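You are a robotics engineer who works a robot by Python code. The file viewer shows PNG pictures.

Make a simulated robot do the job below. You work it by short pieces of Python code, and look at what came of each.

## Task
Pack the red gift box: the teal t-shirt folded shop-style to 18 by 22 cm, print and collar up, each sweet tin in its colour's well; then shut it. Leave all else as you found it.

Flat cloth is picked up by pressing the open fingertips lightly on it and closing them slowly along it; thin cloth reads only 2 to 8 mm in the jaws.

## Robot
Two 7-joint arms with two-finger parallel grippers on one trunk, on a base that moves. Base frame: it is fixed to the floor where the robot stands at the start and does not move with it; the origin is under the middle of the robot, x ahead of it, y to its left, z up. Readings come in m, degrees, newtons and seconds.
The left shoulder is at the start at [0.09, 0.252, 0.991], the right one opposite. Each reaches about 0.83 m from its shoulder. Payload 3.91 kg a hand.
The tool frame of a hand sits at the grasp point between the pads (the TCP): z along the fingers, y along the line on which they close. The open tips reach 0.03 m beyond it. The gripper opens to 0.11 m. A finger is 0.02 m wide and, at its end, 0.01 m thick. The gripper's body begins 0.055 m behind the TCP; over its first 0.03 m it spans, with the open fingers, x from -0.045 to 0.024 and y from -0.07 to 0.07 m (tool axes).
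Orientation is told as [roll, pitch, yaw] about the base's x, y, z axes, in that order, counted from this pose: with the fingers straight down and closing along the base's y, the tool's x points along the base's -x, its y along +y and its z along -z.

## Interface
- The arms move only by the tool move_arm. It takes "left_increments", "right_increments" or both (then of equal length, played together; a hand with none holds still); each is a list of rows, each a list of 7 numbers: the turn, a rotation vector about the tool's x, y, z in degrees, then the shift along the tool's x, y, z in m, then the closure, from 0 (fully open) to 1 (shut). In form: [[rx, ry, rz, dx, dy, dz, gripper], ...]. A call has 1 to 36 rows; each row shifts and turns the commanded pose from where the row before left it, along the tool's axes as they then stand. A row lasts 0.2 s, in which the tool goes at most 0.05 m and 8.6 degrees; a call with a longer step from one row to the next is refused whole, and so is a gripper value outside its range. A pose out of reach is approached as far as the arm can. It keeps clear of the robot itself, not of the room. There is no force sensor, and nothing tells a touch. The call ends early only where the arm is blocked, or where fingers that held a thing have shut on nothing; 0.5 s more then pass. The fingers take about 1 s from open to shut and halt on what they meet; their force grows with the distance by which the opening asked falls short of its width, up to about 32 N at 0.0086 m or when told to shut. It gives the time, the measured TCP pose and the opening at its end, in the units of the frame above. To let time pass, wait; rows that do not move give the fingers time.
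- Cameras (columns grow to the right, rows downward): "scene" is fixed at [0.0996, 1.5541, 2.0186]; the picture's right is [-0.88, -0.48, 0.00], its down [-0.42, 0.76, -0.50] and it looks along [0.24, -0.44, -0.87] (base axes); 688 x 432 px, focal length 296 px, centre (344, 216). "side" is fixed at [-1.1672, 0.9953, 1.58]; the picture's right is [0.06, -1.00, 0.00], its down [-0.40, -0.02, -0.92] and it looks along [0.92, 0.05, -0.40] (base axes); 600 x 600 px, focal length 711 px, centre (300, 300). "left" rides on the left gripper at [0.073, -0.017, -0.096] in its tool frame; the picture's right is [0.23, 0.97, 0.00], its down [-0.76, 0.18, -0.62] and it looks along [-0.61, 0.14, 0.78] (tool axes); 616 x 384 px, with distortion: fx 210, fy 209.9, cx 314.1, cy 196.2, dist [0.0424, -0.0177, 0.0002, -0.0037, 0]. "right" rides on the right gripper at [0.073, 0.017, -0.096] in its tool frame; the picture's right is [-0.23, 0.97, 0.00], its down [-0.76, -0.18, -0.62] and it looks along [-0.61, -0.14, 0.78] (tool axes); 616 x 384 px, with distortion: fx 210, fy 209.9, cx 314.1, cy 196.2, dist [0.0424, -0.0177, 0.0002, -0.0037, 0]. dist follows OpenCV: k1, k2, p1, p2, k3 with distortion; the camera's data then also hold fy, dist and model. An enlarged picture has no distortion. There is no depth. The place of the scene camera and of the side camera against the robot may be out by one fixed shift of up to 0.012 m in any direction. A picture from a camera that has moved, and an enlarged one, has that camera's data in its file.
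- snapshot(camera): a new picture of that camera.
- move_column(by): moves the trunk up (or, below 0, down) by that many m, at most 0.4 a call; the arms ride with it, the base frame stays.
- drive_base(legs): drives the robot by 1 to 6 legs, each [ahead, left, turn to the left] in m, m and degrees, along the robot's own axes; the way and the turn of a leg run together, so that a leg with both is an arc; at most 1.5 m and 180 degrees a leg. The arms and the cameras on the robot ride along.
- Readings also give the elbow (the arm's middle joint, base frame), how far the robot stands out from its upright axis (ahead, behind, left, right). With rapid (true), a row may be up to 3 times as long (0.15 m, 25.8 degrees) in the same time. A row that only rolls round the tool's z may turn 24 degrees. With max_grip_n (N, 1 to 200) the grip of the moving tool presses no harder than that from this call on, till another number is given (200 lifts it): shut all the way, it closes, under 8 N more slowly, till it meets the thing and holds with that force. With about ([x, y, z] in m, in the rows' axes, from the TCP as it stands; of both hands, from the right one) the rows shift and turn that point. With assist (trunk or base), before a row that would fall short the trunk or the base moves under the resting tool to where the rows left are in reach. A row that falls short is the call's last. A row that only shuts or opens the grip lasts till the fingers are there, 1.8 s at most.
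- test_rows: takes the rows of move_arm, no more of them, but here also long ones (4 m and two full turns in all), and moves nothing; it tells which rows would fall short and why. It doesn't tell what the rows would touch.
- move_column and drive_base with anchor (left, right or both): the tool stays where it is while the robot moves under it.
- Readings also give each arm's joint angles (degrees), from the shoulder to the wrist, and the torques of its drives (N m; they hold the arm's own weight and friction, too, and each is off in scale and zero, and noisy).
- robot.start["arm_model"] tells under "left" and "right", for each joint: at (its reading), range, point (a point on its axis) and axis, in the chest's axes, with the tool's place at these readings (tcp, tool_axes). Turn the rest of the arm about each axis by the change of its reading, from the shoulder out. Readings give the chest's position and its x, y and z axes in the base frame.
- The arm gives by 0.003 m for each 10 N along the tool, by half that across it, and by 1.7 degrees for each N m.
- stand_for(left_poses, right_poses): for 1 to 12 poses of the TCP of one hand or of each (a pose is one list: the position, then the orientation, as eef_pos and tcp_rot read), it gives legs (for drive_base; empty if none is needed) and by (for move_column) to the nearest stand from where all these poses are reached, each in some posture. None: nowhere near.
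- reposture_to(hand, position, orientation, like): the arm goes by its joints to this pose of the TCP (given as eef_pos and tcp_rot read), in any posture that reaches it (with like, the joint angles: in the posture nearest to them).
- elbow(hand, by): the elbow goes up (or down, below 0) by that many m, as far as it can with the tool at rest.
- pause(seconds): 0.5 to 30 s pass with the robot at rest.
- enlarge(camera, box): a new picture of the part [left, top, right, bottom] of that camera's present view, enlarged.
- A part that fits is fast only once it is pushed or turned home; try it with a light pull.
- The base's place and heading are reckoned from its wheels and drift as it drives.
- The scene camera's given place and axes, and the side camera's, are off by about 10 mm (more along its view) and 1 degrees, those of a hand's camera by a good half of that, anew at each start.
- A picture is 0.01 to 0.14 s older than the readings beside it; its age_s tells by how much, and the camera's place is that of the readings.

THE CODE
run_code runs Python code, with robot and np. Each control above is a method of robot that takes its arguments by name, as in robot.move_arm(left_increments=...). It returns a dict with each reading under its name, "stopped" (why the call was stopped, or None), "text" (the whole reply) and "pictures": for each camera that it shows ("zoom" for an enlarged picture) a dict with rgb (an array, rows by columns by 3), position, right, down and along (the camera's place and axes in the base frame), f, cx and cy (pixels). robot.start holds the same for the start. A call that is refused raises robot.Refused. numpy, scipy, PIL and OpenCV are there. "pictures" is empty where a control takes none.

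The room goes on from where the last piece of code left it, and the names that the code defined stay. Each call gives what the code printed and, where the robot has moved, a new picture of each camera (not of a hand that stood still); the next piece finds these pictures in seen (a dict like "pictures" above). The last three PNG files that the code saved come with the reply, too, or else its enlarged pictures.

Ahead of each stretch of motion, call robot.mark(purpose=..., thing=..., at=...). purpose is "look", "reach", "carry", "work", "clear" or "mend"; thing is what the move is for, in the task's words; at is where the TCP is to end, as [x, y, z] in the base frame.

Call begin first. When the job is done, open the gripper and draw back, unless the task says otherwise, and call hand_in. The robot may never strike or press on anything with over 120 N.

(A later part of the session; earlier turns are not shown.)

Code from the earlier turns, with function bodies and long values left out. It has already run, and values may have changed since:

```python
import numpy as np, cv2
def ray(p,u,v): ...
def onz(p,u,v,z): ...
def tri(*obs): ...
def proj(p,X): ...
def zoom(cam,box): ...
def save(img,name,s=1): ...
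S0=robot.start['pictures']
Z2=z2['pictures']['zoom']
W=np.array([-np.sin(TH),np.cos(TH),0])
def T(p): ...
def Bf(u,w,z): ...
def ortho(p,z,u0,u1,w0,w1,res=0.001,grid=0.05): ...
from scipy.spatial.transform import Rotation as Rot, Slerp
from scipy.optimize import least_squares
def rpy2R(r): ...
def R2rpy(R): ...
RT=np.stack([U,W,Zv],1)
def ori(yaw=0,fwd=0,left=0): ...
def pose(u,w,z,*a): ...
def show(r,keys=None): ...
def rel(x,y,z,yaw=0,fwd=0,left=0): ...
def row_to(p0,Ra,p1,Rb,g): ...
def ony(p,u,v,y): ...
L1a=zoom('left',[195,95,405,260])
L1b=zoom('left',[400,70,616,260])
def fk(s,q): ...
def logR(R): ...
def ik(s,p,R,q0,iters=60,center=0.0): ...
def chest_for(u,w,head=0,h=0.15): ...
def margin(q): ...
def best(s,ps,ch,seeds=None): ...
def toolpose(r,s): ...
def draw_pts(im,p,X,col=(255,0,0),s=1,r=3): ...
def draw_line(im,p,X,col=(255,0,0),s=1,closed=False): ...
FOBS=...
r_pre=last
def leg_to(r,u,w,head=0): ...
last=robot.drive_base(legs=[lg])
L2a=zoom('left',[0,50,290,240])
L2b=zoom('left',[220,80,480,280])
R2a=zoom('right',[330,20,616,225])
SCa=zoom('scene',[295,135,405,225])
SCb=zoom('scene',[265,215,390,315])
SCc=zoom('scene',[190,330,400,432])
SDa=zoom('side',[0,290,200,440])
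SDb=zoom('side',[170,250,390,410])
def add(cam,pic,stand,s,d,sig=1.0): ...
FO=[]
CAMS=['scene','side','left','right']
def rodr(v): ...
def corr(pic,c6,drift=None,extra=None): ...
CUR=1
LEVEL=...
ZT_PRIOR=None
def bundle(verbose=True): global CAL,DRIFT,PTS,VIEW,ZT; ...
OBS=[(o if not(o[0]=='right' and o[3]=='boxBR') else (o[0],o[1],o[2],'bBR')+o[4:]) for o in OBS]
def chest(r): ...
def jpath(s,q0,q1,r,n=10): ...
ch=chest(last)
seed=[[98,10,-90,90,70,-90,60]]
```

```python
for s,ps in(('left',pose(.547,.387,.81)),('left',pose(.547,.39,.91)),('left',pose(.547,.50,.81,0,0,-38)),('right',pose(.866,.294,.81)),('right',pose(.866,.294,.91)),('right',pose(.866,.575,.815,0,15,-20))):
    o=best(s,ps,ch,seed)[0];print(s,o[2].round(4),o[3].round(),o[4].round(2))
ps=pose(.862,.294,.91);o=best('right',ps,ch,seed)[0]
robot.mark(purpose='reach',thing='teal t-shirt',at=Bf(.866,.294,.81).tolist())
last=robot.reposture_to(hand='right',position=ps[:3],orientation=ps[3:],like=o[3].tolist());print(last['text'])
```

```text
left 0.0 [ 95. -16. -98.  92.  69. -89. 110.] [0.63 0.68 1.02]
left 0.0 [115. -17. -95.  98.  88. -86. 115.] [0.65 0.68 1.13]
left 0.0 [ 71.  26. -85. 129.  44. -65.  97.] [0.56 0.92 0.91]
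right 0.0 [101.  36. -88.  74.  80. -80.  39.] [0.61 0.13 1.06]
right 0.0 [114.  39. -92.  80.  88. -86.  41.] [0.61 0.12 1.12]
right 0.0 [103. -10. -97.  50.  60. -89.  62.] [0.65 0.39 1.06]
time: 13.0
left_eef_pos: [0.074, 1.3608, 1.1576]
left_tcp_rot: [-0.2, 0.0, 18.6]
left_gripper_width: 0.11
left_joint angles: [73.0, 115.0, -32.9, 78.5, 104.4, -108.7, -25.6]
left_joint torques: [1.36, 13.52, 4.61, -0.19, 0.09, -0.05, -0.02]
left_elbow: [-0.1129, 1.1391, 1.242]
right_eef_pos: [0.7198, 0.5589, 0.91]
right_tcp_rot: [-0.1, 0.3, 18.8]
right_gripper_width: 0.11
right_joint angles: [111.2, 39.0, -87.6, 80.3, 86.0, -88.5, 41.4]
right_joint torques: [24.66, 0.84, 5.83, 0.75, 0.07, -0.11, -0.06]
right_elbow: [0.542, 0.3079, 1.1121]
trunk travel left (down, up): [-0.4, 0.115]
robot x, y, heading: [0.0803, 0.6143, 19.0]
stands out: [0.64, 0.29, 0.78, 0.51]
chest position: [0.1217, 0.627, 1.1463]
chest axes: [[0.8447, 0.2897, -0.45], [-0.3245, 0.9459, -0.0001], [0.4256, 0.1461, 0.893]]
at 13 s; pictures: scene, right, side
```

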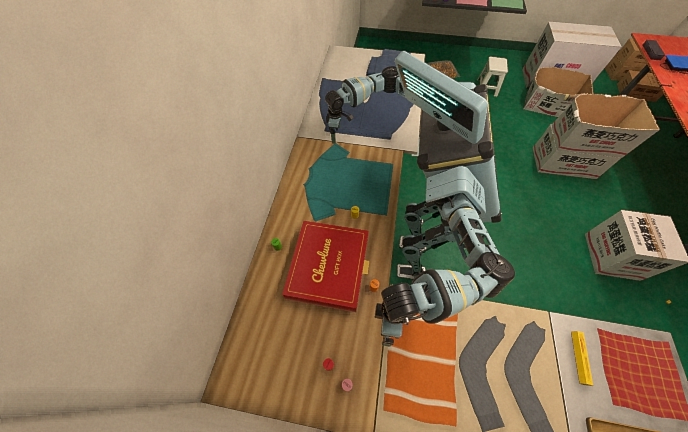

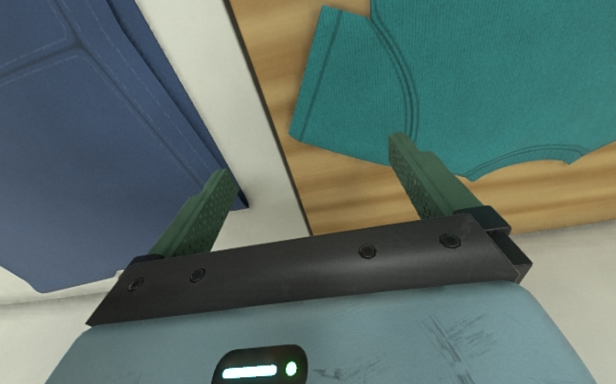

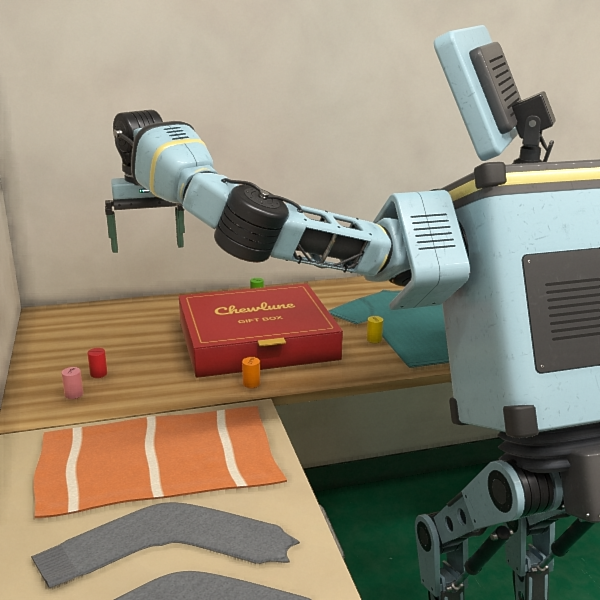

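```python
R3=seen['right']
R3a=zoom('right',[270,0,616,250]);save(R3a,'a.png',1.5)
ch=chest(last)
ps=pose(.54,.392,.905);o=best('left',ps,ch,seed)[0];print(o[3]);jpath('left',last['left_joint angles'],o[3],last)
robot.mark(purpose='reach',thing='teal t-shirt',at=Bf(.547,.385,.81).tolist())
last=robot.reposture_to(hand='left',position=ps[:3],orientation=ps[3:],like=o[3].tolist());print(last['text'])
L3a=zoom('left',[230,0,616,260]);save(L3a,'b.png',1.5)
```

```text
[113.9389 -16.7323 -95.4764  98.8644  86.6277 -85.8118 115.9137]
0.0 [0.513 1.263 1.157] dir [-0. -0. -1.] elbow [0.26 1.11 1.24]
0.1 [0.586 1.227 1.069] dir [-0.03 -0.13 -0.99] elbow [0.31 1.13 1.19]
0.2 [0.659 1.159 0.999] dir [-0.07 -0.22 -0.97] elbow [0.37 1.14 1.14]
0.3 [0.722 1.065 0.949] dir [-0.12 -0.28 -0.95] elbow [0.44 1.12 1.1 ]
0.4 [0.767 0.953 0.92 ] dir [-0.17 -0.3  -0.94] elbow [0.5  1.09 1.07]
0.5 [0.788 0.833 0.908] dir [-0.21 -0.28 -0.94] elbow [0.56 1.04 1.06]
0.6 [0.782 0.712 0.908] dir [-0.23 -0.24 -0.94] elbow [0.61 0.98 1.05]
0.7 [0.749 0.602 0.913] dir [-0.22 -0.18 -0.96] elbow [0.65 0.91 1.06]
0.8 [0.693 0.508 0.918] dir [-0.17 -0.11 -0.98] elbow [0.67 0.83 1.08]
0.9 [0.621 0.437 0.916] dir [-0.1  -0.05 -0.99] elbow [0.67 0.75 1.1 ]
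1.0 [0.54  0.392 0.905] dir [-0.  0. -1.] elbow [0.65 0.68 1.12]
Traceback (most recent call last):
  File "code17", line 7, in <module>
    last=robot.reposture_to(hand='left',position=ps[:3],orientation=ps[3:],like=o[3].tolist());print(last['text'])
Refused: it found no way there; nothing moved
at 13 s; pictures: scene, side, a.png
```

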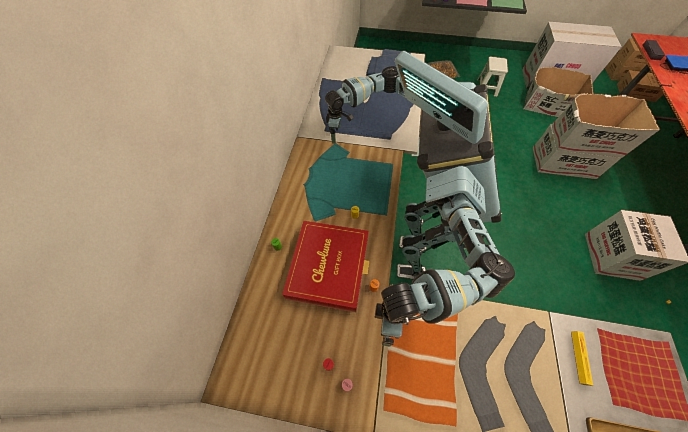

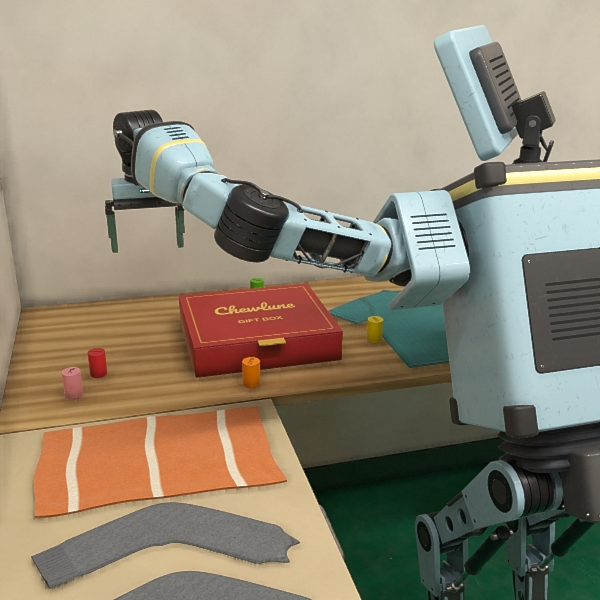

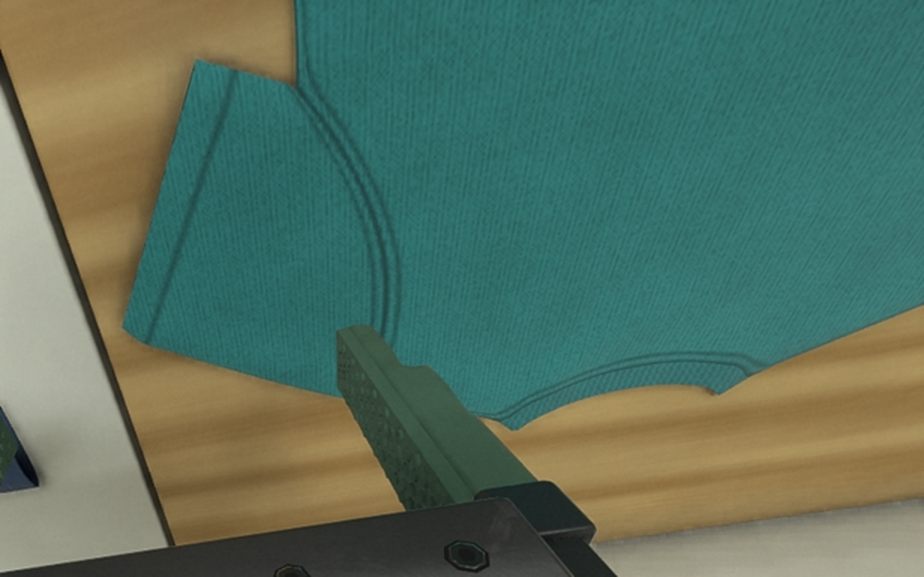

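```python
CMD={s:list(toolpose(last,s))+[0.0] for s in('left','right')}
CMD['right']=[Bf(.862,.294,.91),ori(),0.0]
def G(width): return float(np.clip(1-width/0.11,0,1))
def mkrows(s,poses,start=None):
    p,R,g=start or CMD[s];rows=[]
    for p1,R1,g1 in poses:
        rows.append(row_to(p,R,p1,R1,g1));p,R=np.array(p1),R1
    return rows
def test(left=None,right=None):
    kw={}
    if left: kw['left_increments']=mkrows('left',left)
    if right: kw['right_increments']=mkrows('right',right)
    t=robot.test_rows(**kw)['text'];print(t);return t
def P_(u,w,z,yaw=0,fwd=0,left=0,width=0.11): return (Bf(u,w,z),ori(yaw,fwd,left),G(width))
test(left=[P_(.62,1.0,1.03),P_(.64,.8,.97),P_(.62,.6,.93),P_(.56,.45,.90),P_(.547,.385,.87),P_(.547,.385,.81)])
print(robot.stand_for(left_poses=[pose(.547,.385,.81),pose(.54,.392,.905)])['text'])
print(robot.stand_for(left_poses=[pose(.547,.385,.81)])['text'])
```

```text
every row is in reach
legs: []
by: 0.0
legs: []
by: 0.0
at 13 s; pictures: scene, side
```

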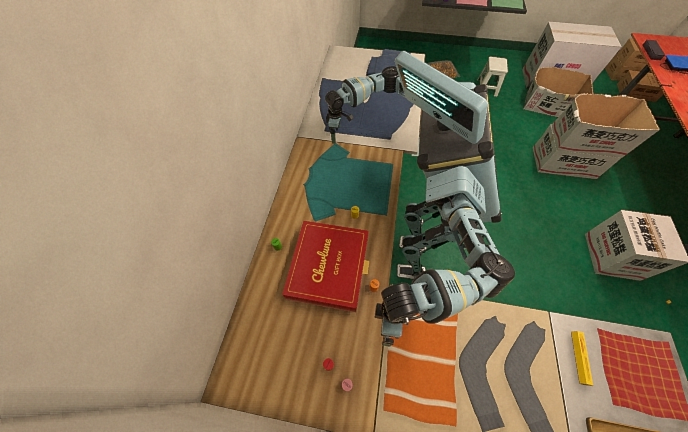

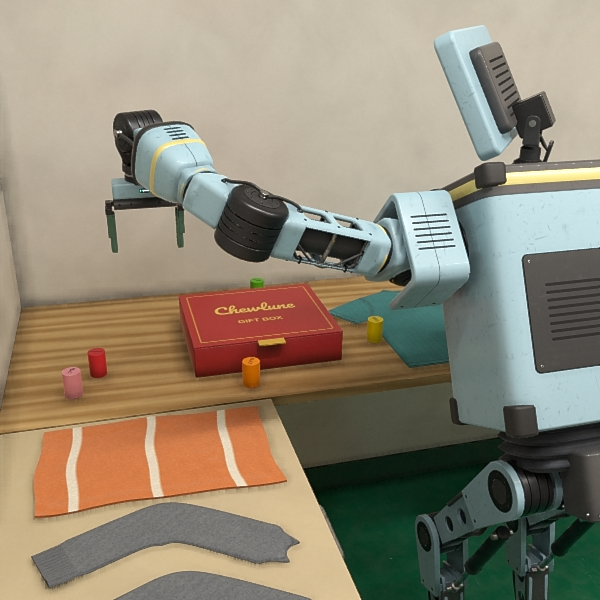

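```python
from scipy.interpolate import CubicSpline, PchipInterpolator
def curve(s,wps,start=None):
    K=[tuple(start or CMD[s])]+list(wps)
    P=np.array([k[0] for k in K]);Rs=Rot.from_matrix([k[1] for k in K]);g=np.array([k[2] for k in K])
    d=np.maximum(np.linalg.norm(np.diff(P,axis=0),axis=1),np.degrees((Rs[:-1].inv()*Rs[1:]).magnitude())*0.05/8.6)+1e-6
    t=np.r_[0,np.cumsum(d)];L=t[-1];t/=L
    f=PchipInterpolator(t,P) if len(K)>2 else (lambda x:P[0]+(P[1]-P[0])*x);sl=Slerp(t,Rs)
    return L,(lambda x:(np.array(f(x)),sl(min(max(x,0),1)).as_matrix(),float(np.interp(x,t,g))))
def prof(n,a=0.25):
    x=(np.arange(n)+0.5)/n;v=np.minimum(1,np.minimum(x,1-x)/a)*0.85+0.15;return np.cumsum(v)/v.sum()
def okrows(rows): return all(np.linalg.norm(r[3:6])<=0.049 and (np.linalg.norm(r[:3])<=8.5) for r in rows)
def plan(left=None,right=None,v=0.04,nmin=2):
    C={s:curve(s,w) for s,w in(('left',left),('right',right)) if w}
    n=max(nmin,int(np.ceil(max(c[0] for c in C.values())/v/0.79)))
    while True:
        out={s:[c[1](x) for x in prof(n)] for s,c in C.items()}
        if all(okrows(mkrows(s,o)) for s,o in out.items()): return out
        n+=1
def state(r):
    for s in('left','right'):
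        p,R=toolpose(r,s);e=(T(p)-T(CMD[s][0]))*1000
        print(s,T(p),'err mm',e.round(1),'rot err',np.degrees(logR(R@CMD[s][1].T)@RT).round(1),'w',r[s+'_gripper_width'],'q',r[s+'_joint angles'],'tau',r[s+'_joint torques'])
    print('stopped',r['stopped'],'t',r['time'],'chest z',r['chest position'][2])
def run(left=None,right=None,quiet=False,**kw):
    global last
    seqs={s:x for s,x in(('left',left),('right',right)) if x};n=len(next(iter(seqs.values())))
    nch=int(np.ceil(n/36));sz=int(np.ceil(n/nch))
    for i in range(0,n,sz):
        a={s+'_increments':mkrows(s,x[i:i+sz]) for s,x in seqs.items()}
        last=robot.move_arm(**a,**kw)
        for s,x in seqs.items(): CMD[s]=list(x[i:i+sz][-1])
        extra=[l for l in last['text'].split('\n') if 'short' in l or 'block' in l]
        if last['stopped'] or extra:
            print('!!',last['text'])
            for s in seqs: CMD[s][:2]=toolpose(last,s)
            break
    if not quiet: state(last)
    return last
def go(left=None,right=None,v=0.04,nmin=2,**kw): return run(**plan(left,right,v,nmin),**kw)
add('right',R3a,1,1.5,dict(slvRin=(196,59),pitR=(296,86),slvRout=(122,327),collarR=(513,430),collarL=(718,395)),2)
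robot.mark(purpose='reach',thing='teal t-shirt',at=Bf(.547,.385,.81).tolist())
go(left=[P_(.62,.9,1.02),P_(.61,.6,.94,width=.07),P_(.54,.388,.88,width=.03)],right=[P_(.864,.294,.86,width=.032)],v=0.045)
L3a=zoom('left',[200,0,500,220]);save(L3a,'a.png',1.5)
R4a=zoom('right',[200,0,500,220]);save(R4a,'b.png',1.5)
```

```text
!! time: 17.6
left_eef_pos: [0.3758, 0.8213, 0.9551]
left_tcp_rot: [0.0, -0.1, 19.0]
left_gripper_width: 0.0752
left_joint angles: [-58.8, 146.7, 86.9, 130.6, 92.4, -87.1, 97.2]
left_joint torques: [11.52, -1.08, 4.02, 1.2, 0.12, 0.15, -0.07]
left_elbow: [0.2829, 1.115, 1.1589]
left hand out of reach, approached as far as the arm can: row 18 (row 18: joint 2 at its end (1 is at the shoulder); short by 0.017 m and 0.0 degrees)
right_eef_pos: [0.7206, 0.5592, 0.8729]
right_tcp_rot: [-0.2, 0.2, 19.2]
right_gripper_width: 0.054
right_joint angles: [108.3, 38.2, -89.4, 78.8, 84.4, -84.5, 40.5]
right_joint torques: [24.86, 0.63, 5.49, 0.99, -0.04, -0.08, 0.04]
right_elbow: [0.541, 0.312, 1.0971]
left joints allow a turn about the tool's z of: [270.0, -70.0]
right joints allow a turn about the tool's z of: [130.0, -210.0]
trunk travel left (down, up): [-0.4, 0.115]
robot x, y, heading: [0.0803, 0.6143, 19.0]
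stands out: [0.64, 0.29, 0.48, 0.5]
chest position: [0.1214, 0.6268, 1.1466]
chest axes: [[0.845, 0.2899, -0.4493], [-0.3245, 0.9459, 0.0], [0.425, 0.1458, 0.8934]]
left [0.6227 0.6542 0.9551] err mm [0. 0. 0.] rot err [0. 0. 0.] w 0.0752 q [-58.8, 146.7, 86.9, 130.6, 92.4, -87.1, 97.2] tau [11.52, -1.08, 4.02, 1.2, 0.12, 0.15, -0.07]
right [0.8634 0.2941 0.8729] err mm [0. 0. 0.] rot err [0. 0. 0.] w 0.054 q [108.3, 38.2, -89.4, 78.8, 84.4, -84.5, 40.5] tau [24.86, 0.63, 5.49, 0.99, -0.04, -0.08, 0.04]
stopped None t 17.6 chest z 1.1466
at 18 s; pictures: scene, right, left, side, a.png, b.png
```

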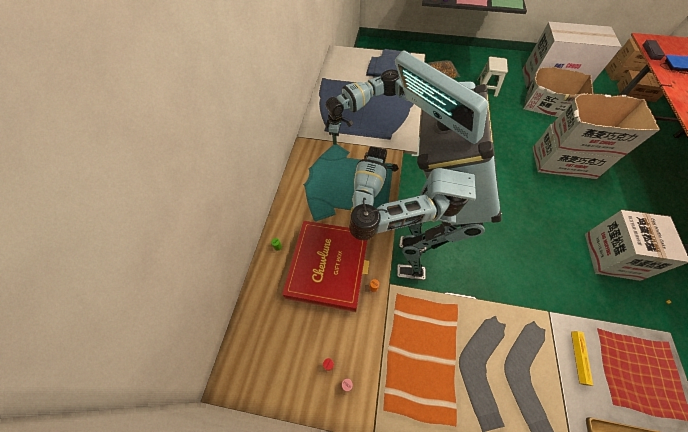

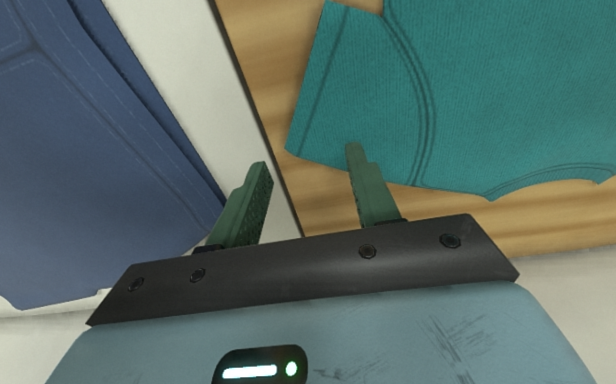

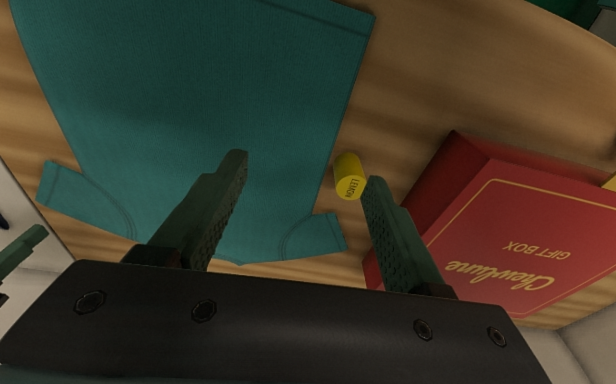

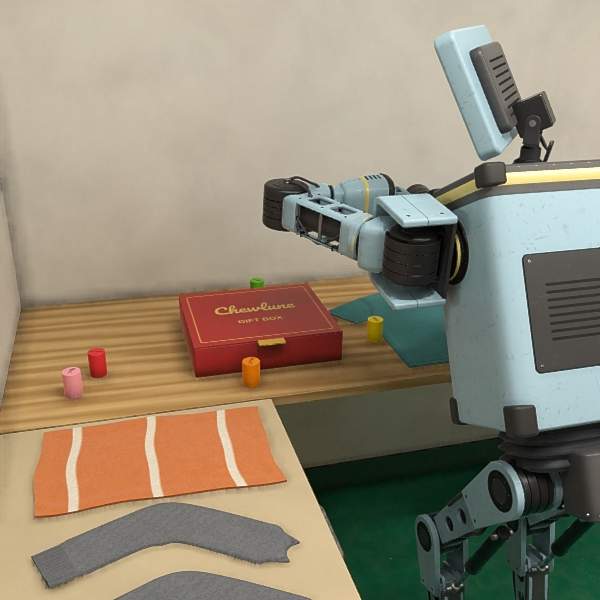

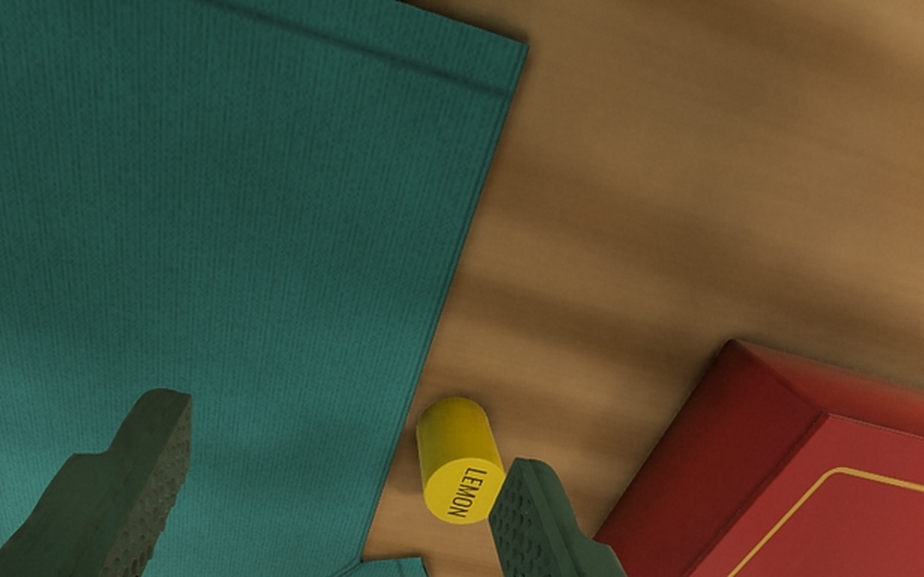

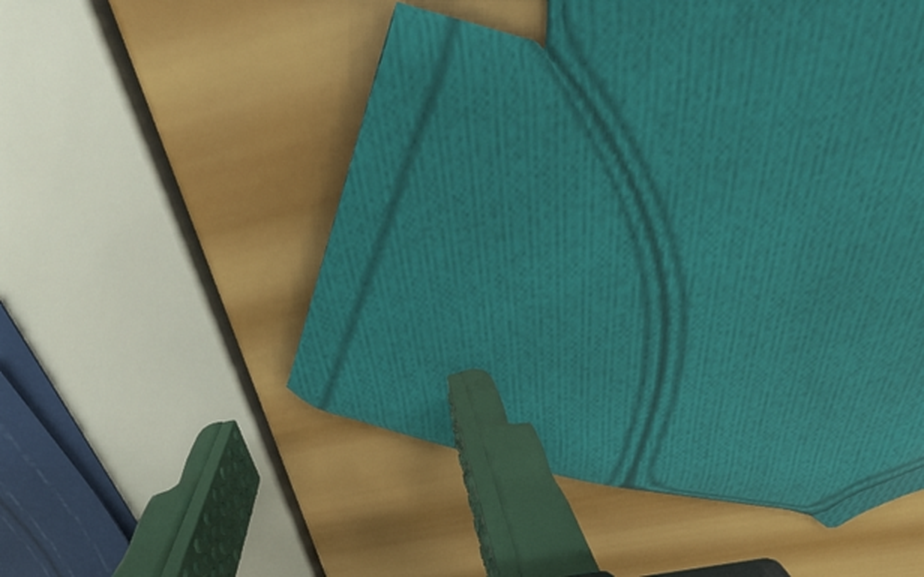

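```python
add('right',R4a,1,1.5,dict(slvRin=(397,3),pitR=(545,45),slvRout=(287,386),collarR=(834,527)),2)
add('left',L3a,1,1.5,dict(hemL=(528,44),yellow=(464.5,491),bFR=(733,339),boxFR=(823,411),pitL=(361,562)),2)
CMD['left'][2]=G(last['left_gripper_width']);CMD['right'][2]=G(last['right_gripper_width'])
ch=chest(last)
for tgt in (pose(.54,.392,.905),pose(.62,.65,.955)):
    o=best('left',tgt,ch,seed)[0];print(o[3]);jpath('left',last['left_joint angles'],o[3],last)
```

```text
[113.8428 -16.6976 -95.4928  98.8403  86.5768 -85.8094 115.8584]
0.0 [0.623 0.654 0.955] dir [ 0.  0. -1.] elbow [0.63 0.96 1.16]
0.1 [0.685 0.792 0.97 ] dir [ 0.07  0.18 -0.98] elbow [0.56 1.04 1.22]
0.2 [0.69  0.918 0.984] dir [ 0.05  0.2  -0.98] elbow [0.47 1.1  1.22]
0.3 [0.663 0.995 0.961] dir [ 0.02  0.07 -1.  ] elbow [0.39 1.13 1.17]
0.4 [0.645 0.997 0.905] dir [ 0.01 -0.17 -0.98] elbow [0.35 1.14 1.09]
0.5 [0.659 0.921 0.852] dir [-0.   -0.44 -0.9 ] elbow [0.37 1.11 1.  ]
0.6 [0.688 0.789 0.84 ] dir [-0.09 -0.63 -0.77] elbow [0.43 1.05 0.93]
0.7 [0.693 0.635 0.873] dir [-0.24 -0.67 -0.7 ] elbow [0.52 0.97 0.91]
0.8 [0.652 0.502 0.919] dir [-0.35 -0.55 -0.76] elbow [0.61 0.87 0.95]
0.9 [0.584 0.418 0.933] dir [-0.3  -0.3  -0.91] elbow [0.65 0.77 1.03]
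1.0 [0.54  0.392 0.905] dir [-0.  0. -1.] elbow [0.65 0.68 1.12]
[123.4904  32.2788 -95.2951 130.6048  93.2968 -85.0144  97.981 ]
0.0 [0.623 0.654 0.955] dir [ 0.  0. -1.] elbow [0.63 0.96 1.16]
0.1 [0.667 0.766 0.972] dir [ 0.09  0.2  -0.98] elbow [0.58 1.02 1.23]
0.2 [0.674 0.867 0.996] dir [ 0.09  0.29 -0.95] elbow [0.5  1.07 1.26]
0.3 [0.656 0.939 1.002] dir [ 0.06  0.25 -0.97] elbow [0.43 1.11 1.25]
0.4 [0.634 0.965 0.984] dir [ 0.04  0.11 -0.99] elbow [0.38 1.13 1.2 ]
0.5 [0.628 0.943 0.954] dir [ 0.04 -0.09 -0.99] elbow [0.37 1.14 1.14]
0.6 [0.638 0.882 0.935] dir [ 0.03 -0.28 -0.96] elbow [0.4  1.13 1.08]
0.7 [0.648 0.801 0.935] dir [-0.02 -0.39 -0.92] elbow [0.45 1.1  1.04]
0.8 [0.644 0.722 0.947] dir [-0.08 -0.38 -0.92] elbow [0.53 1.06 1.05]
0.9 [0.629 0.666 0.956] dir [-0.09 -0.25 -0.96] elbow [0.59 1.01 1.09]
1.0 [0.62  0.65  0.955] dir [-0.  0. -1.] elbow [0.63 0.96 1.17]
at 18 s; pictures: none, as the robot has not moved
```

```python
def jcheck(s,q0,q1,r):
    c,C=chest(r);Ps=[];E=[]
    for t in np.linspace(0,1,21):
        p,R,P,_=fk(s,np.array(q0)*(1-t)+t*np.array(q1));Ps.append(c+C@p);E.append((c+C@P[3])[2])
    Ps=np.array(Ps);a,b=Ps[0],Ps[-1];t=np.clip((Ps-a)@(b-a)/((b-a)@(b-a)),0,1)
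    return np.linalg.norm(Ps-a-t[:,None]*(b-a),axis=1).max().round(3),Ps[:,2].min().round(3),round(min(E),3)
for w in(.7,.78,.84,.88,.92):
    for u in(.58,.63):
        o=best('left',pose(u,w,.96),ch,seed)[0];print(u,w,o[3].round(),jcheck('left',last['left_joint angles'],o[3],last))
```

```text
0.58 0.7 [124.  42. -94. 142.  94. -86. 100.] (np.float64(0.257), np.float64(0.946), np.float64(1.064))
0.63 0.7 [123.  42. -94. 133.  94. -87.  90.] (np.float64(0.27), np.float64(0.939), np.float64(1.063))
0.58 0.78 [120.  62. -90. 144.  93. -90.  85.] (np.float64(0.191), np.float64(0.951), np.float64(1.103))
0.63 0.78 [121.  59. -92. 136.  93. -90.  78.] (np.float64(0.204), np.float64(0.946), np.float64(1.097))
0.58 0.84 [114.  75. -84. 144.  92. -93.  71.] (np.float64(0.15), np.float64(0.955), np.float64(1.124))
0.63 0.84 [116.  70. -87. 136.  92. -92.  66.] (np.float64(0.165), np.float64(0.952), np.float64(1.118))
0.58 0.88 [108.  84. -78. 144.  92. -93.  61.] (np.float64(0.127), np.float64(0.955), np.float64(1.134))
0.63 0.88 [113.  77. -83. 135.  92. -93.  58.] (np.float64(0.142), np.float64(0.955), np.float64(1.127))
0.58 0.92 [103.  91. -73. 141.  92. -92.  51.] (np.float64(0.11), np.float64(0.955), np.float64(1.14))
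0.63 0.92 [109.  83. -79. 132.  91. -93.  49.] (np.float64(0.123), np.float64(0.955), np.float64(1.133))
at 18 s; pictures: none, as the robot has not moved
```

```python
ps=pose(.63,.80,.96);o=best('left',ps,ch,seed)[0]
robot.mark(purpose='mend',thing='teal t-shirt',at=ps[:3])
last=robot.reposture_to(hand='left',position=ps[:3],orientation=ps[3:],like=o[3].tolist())
CMD['left'][:2]=[Bf(.63,.80,.96),ori()];state(last)
def go(left=None,right=None,v=0.04,nmin=2,**kw):
    pl=plan(left,right,v,nmin);return safe(**pl,**kw)
def safe(left=None,right=None,**kw):
    n=len(left or right);k=int(np.ceil(n/36))
    sub=lambda x: (x[::-1][::k][::-1] if x else None)
    t=test(sub(left),sub(right))
    if 'every row is in reach' not in t: raise RuntimeError('not run')
    return run(left,right,**kw)
robot.mark(purpose='reach',thing='teal t-shirt',at=Bf(.547,.385,.81).tolist())
go(left=[P_(.60,.58,.93,width=.05),P_(.54,.388,.865,width=.03)],right=[P_(.864,.294,.855,width=.032)],v=0.045)
L4a=zoom('left',[200,0,500,220]);save(L4a,'a.png',1.5)
R5a=zoom('right',[200,0,500,220]);save(R5a,'b.png',1.5)
```

```text
left [0.6302 0.7999 0.9603] err mm [ 0.2 -0.1  0.3] rot err [ 0.  -0.2  0.3] w 0.0752 q [116.0, 62.8, -86.2, 136.8, 91.9, -92.3, 74.3] tau [8.91, -0.07, 3.85, 0.73, 0.12, 0.12, 0.06]
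right [0.8636 0.2943 0.874 ] err mm [0.2 0.2 1.1] rot err [0. 0. 0.] w 0.054 q [108.5, 38.3, -89.3, 78.9, 84.4, -84.7, 40.6] tau [23.47, 0.34, 5.51, 0.48, -0.04, 0.05, -0.07]
stopped None t 24.6 chest z 1.1459
every row is in reach
left [0.5398 0.3881 0.8653] err mm [-0.2  0.1  0.3] rot err [ 0.2 -0.1  0.1] w 0.0302 q [105.0, -17.0, -96.5, 96.6, 78.5, -88.6, 114.6] tau [9.77, -3.03, 5.02, 2.3, 0.0, 0.15, 0.04]
right [0.8645 0.2945 0.856 ] err mm [0.5 0.5 1. ] rot err [ 0.3 -0.  -0.2] w 0.031 q [106.7, 38.1, -89.4, 78.0, 83.6, -82.7, 40.4] tau [24.99, 1.3, 5.55, 0.68, 0.08, -0.13, -0.04]
stopped None t 27.8 chest z 1.1458
at 28 s; pictures: scene, right, left, side, a.png, b.png
```

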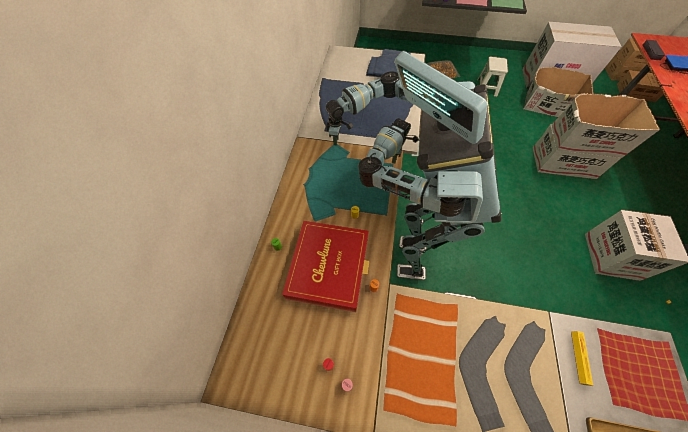

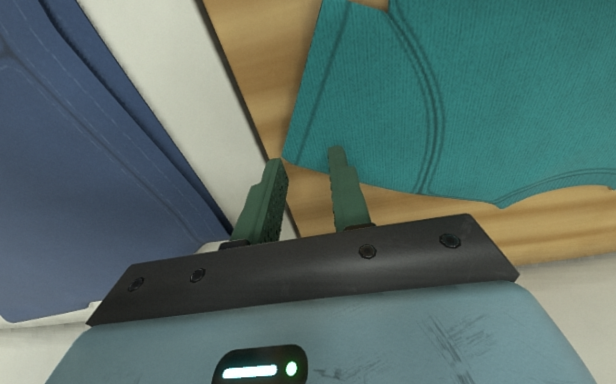

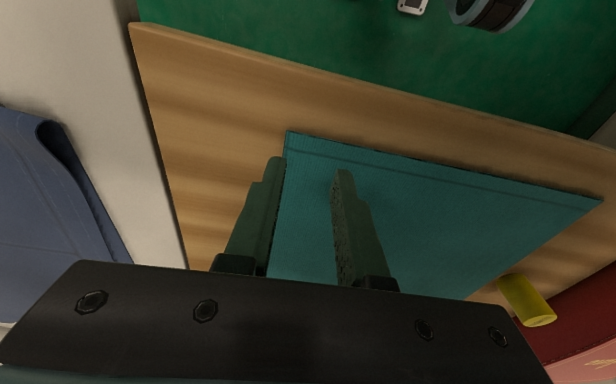

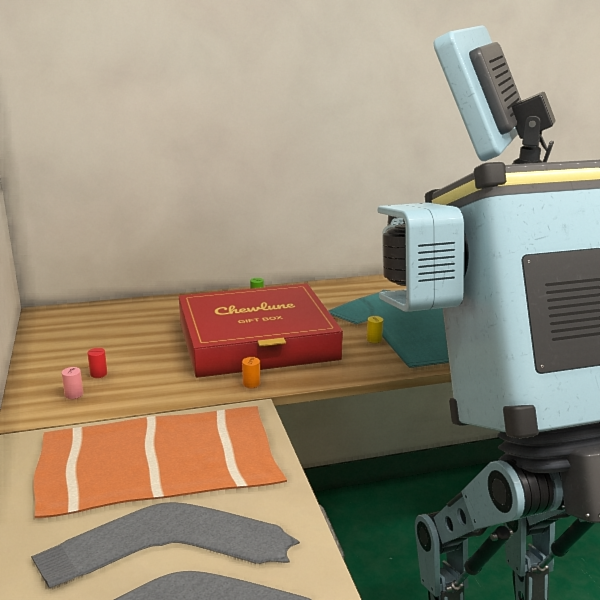

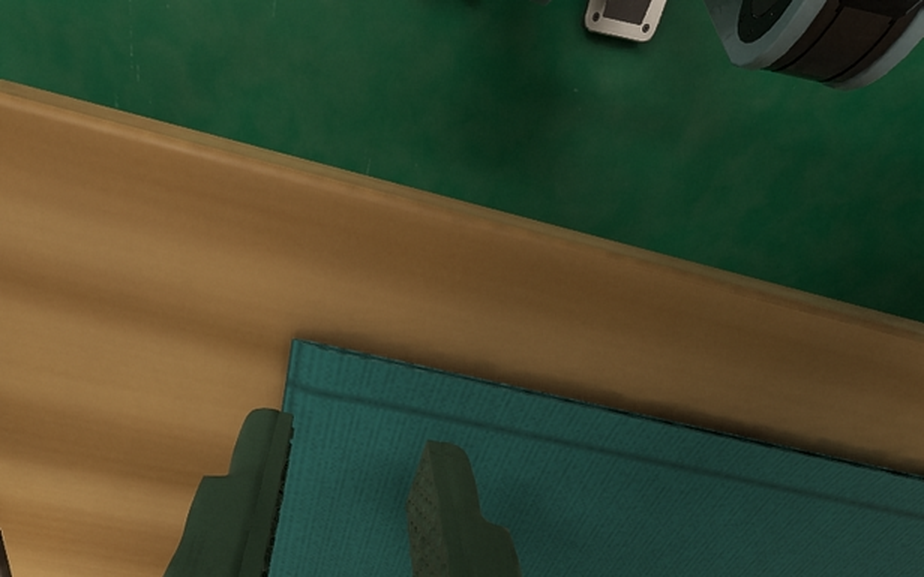

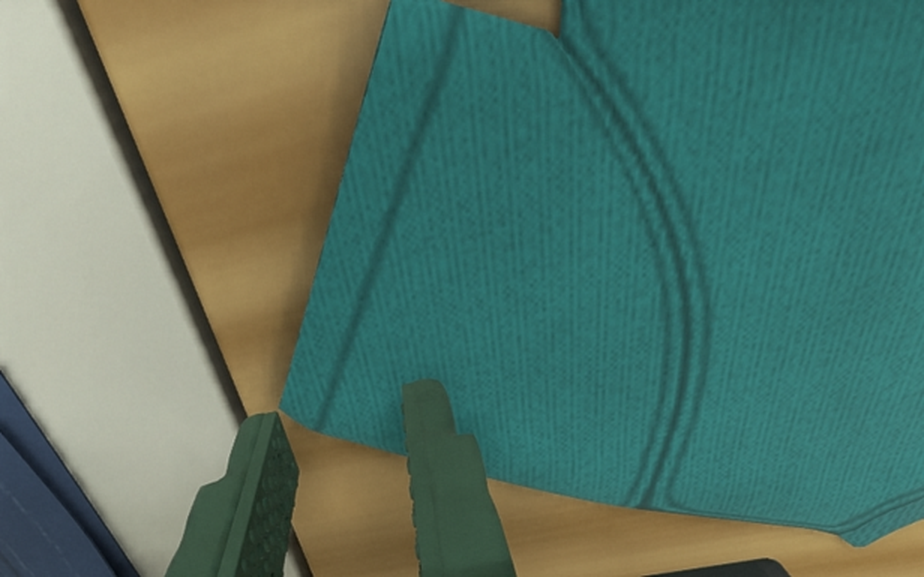

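```python
add('left',L4a,1,1.5,dict(hemR=(293,339)),2)
add('left',seen['left'],1,1,dict(hemL=(604,200),tFR=(129,24),yellow=(539.5,320)),1)
add('right',R5a,1,1.5,dict(pitR=(559,36),slvRout=(278,409),collarR=(858,546)),2)
pL,RL=toolpose(last,'left');pR,RR_=toolpose(last,'right');wl=last['left_gripper_width']/2;wr=last['right_gripper_width']/2
FO+= [('left',L4a,pL,RL,np.array([.01,-wl,.03]),293/1.5,413/1.5),('left',L4a,pL,RL,np.array([.01,wl,.03]),427/1.5,440/1.5),('left',L4a,pL,RL,np.array([-.01,wl,.03]),406/1.5,502/1.5),
('right',R5a,pR,RR_,np.array([.01,-wr,.03]),278/1.5,411/1.5),('right',R5a,pR,RR_,np.array([-.01,-wr,.03]),299/1.5,472/1.5),('right',R5a,pR,RR_,np.array([.01,wr,.03]),402/1.5,384/1.5)]
bundle()
def cc(cam,pic):
    return corr(pic,CAL[cam],DRIFT[0] if cam in('scene','side') else None)
print(T(onz(cc('left',L4a),293/1.5,339/1.5,ZT+.003)),T(onz(cc('right',R5a),278/1.5,409/1.5,ZT+.003)))
```

```text
cost 42.028581665159 n 361 levels [ 0.7817  0.8574  0.8397 -0.0001  0.0007 -0.0001]
scene [ 4.4926  7.6022 -9.4576] [ 0.6712 -0.6448  0.25  ]
side [ 1.9884 12.2648 -7.0024] [ 0.1308 -0.063  -0.5886]
left [ 3.4009 -6.9486  9.6673] [-0.4583 -0.0487  0.3512]
right [ 4.6688  1.5891 -3.0307] [-0.2974 -0.0766 -0.2386]
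drift [array([0.0015, 0.008 , 0.0025]), array([0., 0., 0.])]
left [ 0.6 -0.2 -0.5] [ 0.03  0.   -0.02]
left [-0.4 -0.1 -0.2] [-0.01  0.03  0.01]
left [1.  0.2 0. ] [-0.   -0.01 -0.1 ]
left [1.1 1.5 2.5] [ 0.08 -0.2   0.16]
left [ 0.  -3.1  1.3] [-0.1  -0.03 -0.05]
right [0.9 1.2 0.6] [ 0.17 -0.17 -0.04]
right [-0.8  0.  -1.2] [-0.08  0.08 -0.02]
right [-0.5  0.2 -0.6] [-0.02  0.04  0.02]
right [-1.3 -0.4 -1.4] [-0.03  0.07  0.02]
bBR [0.9089 0.8322 0.7817]
bFL [0.6113 1.1755 0.7821]
bFR [0.6098 0.8339 0.7824]
boxBL [0.909  1.1754 0.8576]
boxBR [0.9088 0.8327 0.8574]
boxFL [0.6103 1.1757 0.8576]
boxFR [0.6101 0.8325 0.857 ]
collarL [0.9841 0.5825 0.7843]
collarR [0.9825 0.4756 0.7854]
green [1.0107 0.9488 0.8399]
hemL [0.5333 0.6964 0.7851]
hemR [0.5331 0.3648 0.7841]
orange [0.552  1.0612 0.8397]
pink [0.6014 1.4361 0.8396]
pitL [0.7947 0.6961 0.7841]
pitR [0.7952 0.3609 0.7836]
red [0.6797 1.3841 0.8396]
slvLin [0.7816 0.7332 0.7856]
slvLout [0.8709 0.7894 0.7848]
slvRin [0.7795 0.3252 0.7852]
slvRout [0.8711 0.2677 0.7846]
tBL [1.1079 1.5812 0.781 ]
tBR [1.1058 0.253  0.7814]
tFR [0.4906 0.2632 0.7819]
tabL [0.588  1.0346 0.8572]
tabR [0.5879 0.9743 0.8565]
yellow [0.6877 0.7217 0.8396]
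[('scene', 'pitR', array([-3., -1.])), ('left', 'bFR', array([-2.6, -2.4])), ('left', 'boxFR', array([2.6, 0.9])), ('right', 'finger', array([ 0.6, -3.6]))]
[0.5335 0.3682 0.7847] [0.8735 0.2668 0.7847]
at 28 s; pictures: none, as the robot has not moved
```

```python
def force(s,r,r0):
    c,C=chest(r);p,R,P,A=fk(s,r[s+'_joint angles']);J=np.cross(A,p-P)@C.T
    dt=np.array(r[s+'_joint torques'])-np.array(r0[s+'_joint torques'])
    F=np.linalg.lstsq(J[:4],-dt[:4],rcond=None)[0];return T(F).round(1)
r_free=last
go(left=[P_(.5495,.389,.83,width=.03),P_(.5495,.389,.8115,width=.03)],right=[P_(.869,.295,.83,width=.032),P_(.869,.295,.8135,width=.032)],v=0.012)
for s in('left','right'): print(s,force(s,last,r_free))
save(np.hstack([zoom('left',[240,100,400,230])['rgb'],zoom('right',[220,90,380,220])['rgb']]),'a.png',1.2)
```

```text
every row is in reach
left [0.5499 0.389  0.8124] err mm [ 0.4 -0.   0.9] rot err [ 0.2 -0.1  0.1] w 0.0302 q [100.3, -16.4, -101.7, 92.2, 73.8, -84.2, 111.4] tau [10.26, -4.56, 4.82, 2.45, 0.12, 0.09, -0.04]
right [0.8698 0.2949 0.8194] err mm [ 0.8 -0.1  5.9] rot err [ 0.1 -0.2 -0.3] w 0.031 q [103.1, 35.9, -89.6, 73.7, 81.4, -79.4, 38.8] tau [18.74, 0.66, 3.34, 0.79, -0.13, 0.4, 0.02]
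stopped None t 30.0 chest z 1.1457
left [0.7 2.4 0.1]
right [ 0.5 -1.4 10.4]
at 30 s; pictures: scene, right, left, side, a.png
```

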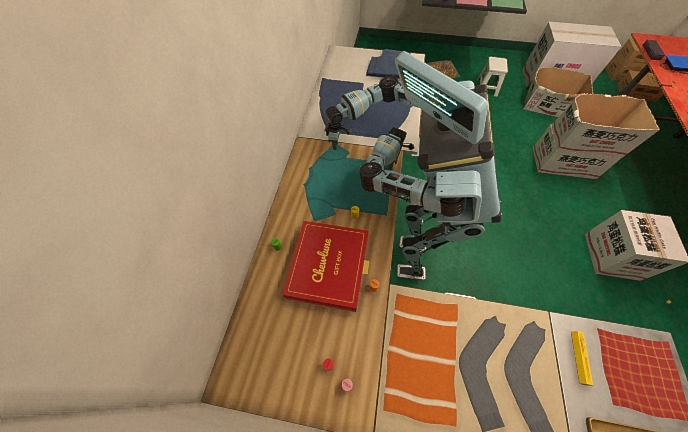

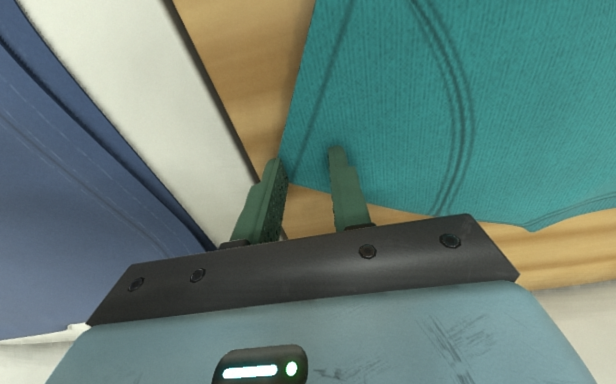

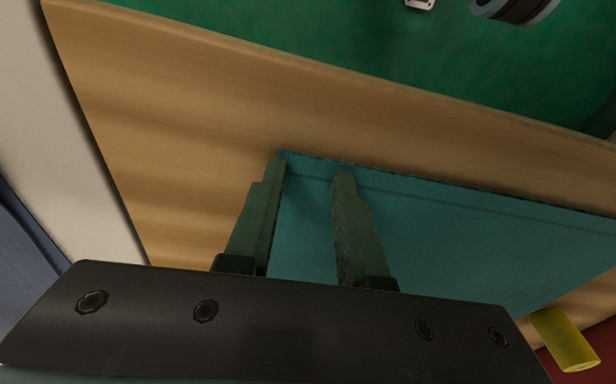

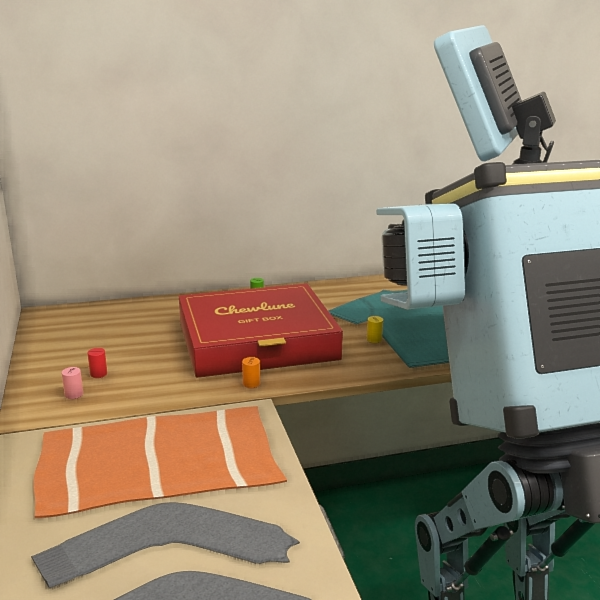

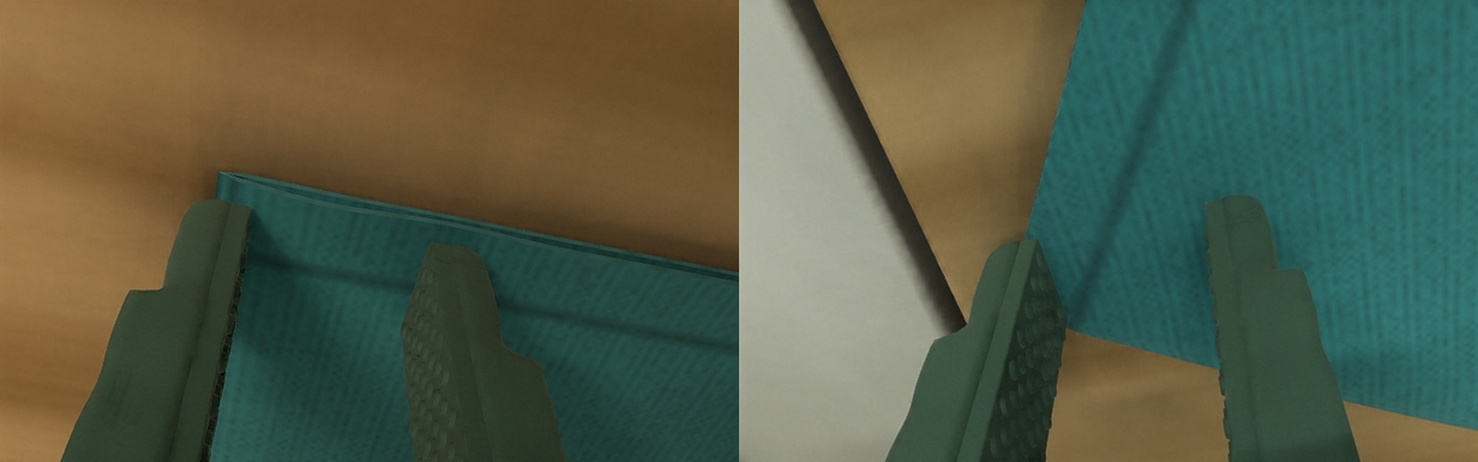

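```python
go(left=[P_(.5495,.389,.8075,width=.03)],right=[P_(.869,.295,.8155,width=.032)],v=0.012)
for s in('left','right'): print(s,force(s,last,r_free))
```

```text
every row is in reach
left [0.55   0.3887 0.8098] err mm [ 0.5 -0.3  2.3] rot err [ 0.3 -0.1  0.1] w 0.0302 q [100.0, -16.5, -101.9, 91.9, 73.7, -84.1, 111.2] tau [9.22, -4.03, 3.93, 1.65, -0.12, 0.4, -0.06]
right [0.8698 0.295  0.8195] err mm [ 0.8 -0.   4. ] rot err [ 0.1 -0.2 -0.2] w 0.031 q [103.1, 35.9, -89.6, 73.8, 81.4, -79.4, 38.8] tau [20.3, 0.84, 4.07, 1.03, 0.04, 0.32, -0.03]
stopped None t 30.7 chest z 1.1457
left [-0.3  4.6  5.3]
right [ 1.8 -1.1  6.9]
at 31 s; pictures: scene, side
```

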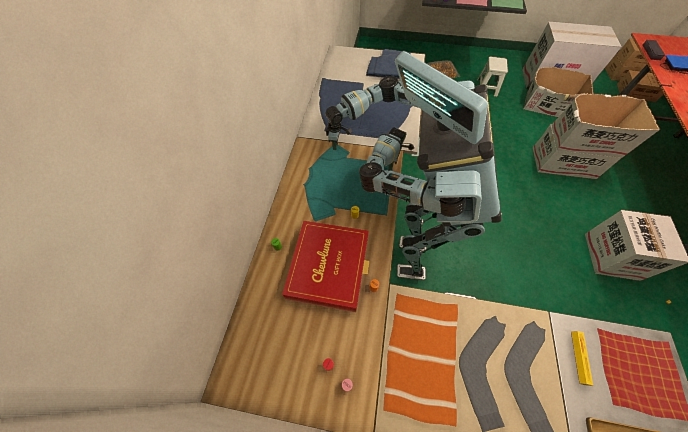

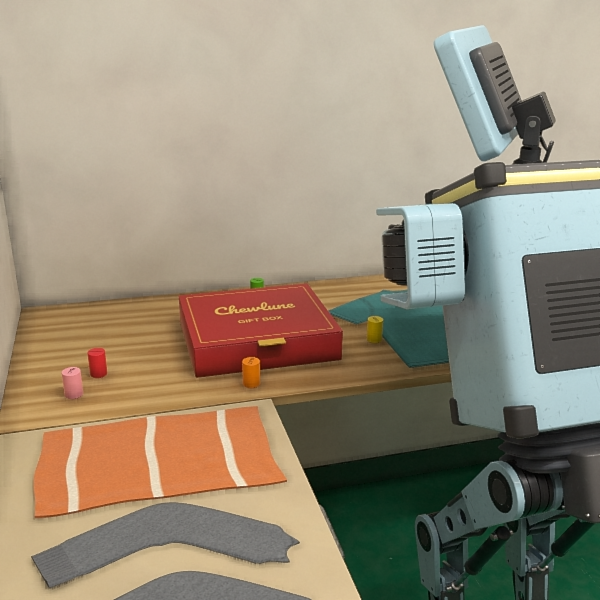

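```python
def pinch_seq(s,direction,n=7,hold=2,frac=1.0):
    p,R,g=CMD[s];w0=(1-g)*0.11;out=[]
    for i in range(1,n+1):
        w=w0*(1-i/n);out.append((p+direction*frac*min(w0-w,w0-0.004)/2,R,G(w)))
    return out+[out[-1]]*hold
robot.mark(purpose='work',thing='teal t-shirt',at=Bf(.5495,.402,.81).tolist())
run(left=pinch_seq('left',W),right=pinch_seq('right',W))
save(np.hstack([zoom('left',[240,100,400,230])['rgb'],zoom('right',[220,90,380,220])['rgb']]),'a.png',1.2)
```

```text
left [0.5497 0.4012 0.8099] err mm [ 0.2 -0.8  2.4] rot err [ 0.   0.  -0.1] w 0.0038 q [100.1, -14.3, -101.9, 95.0, 73.2, -84.0, 111.8] tau [9.48, -3.45, 3.52, 1.98, 0.09, -0.21, 0.05]
right [0.8703 0.3092 0.8196] err mm [1.3 0.2 4.1] rot err [ 0.2 -0.3 -0.4] w 0.0029 q [103.0, 34.5, -89.3, 73.8, 81.0, -79.7, 40.4] tau [20.5, 0.67, 4.1, 1.36, 0.09, 0.14, 0.02]
stopped None t 33.0 chest z 1.1457
at 33 s; pictures: scene, right, left, side, a.png
```

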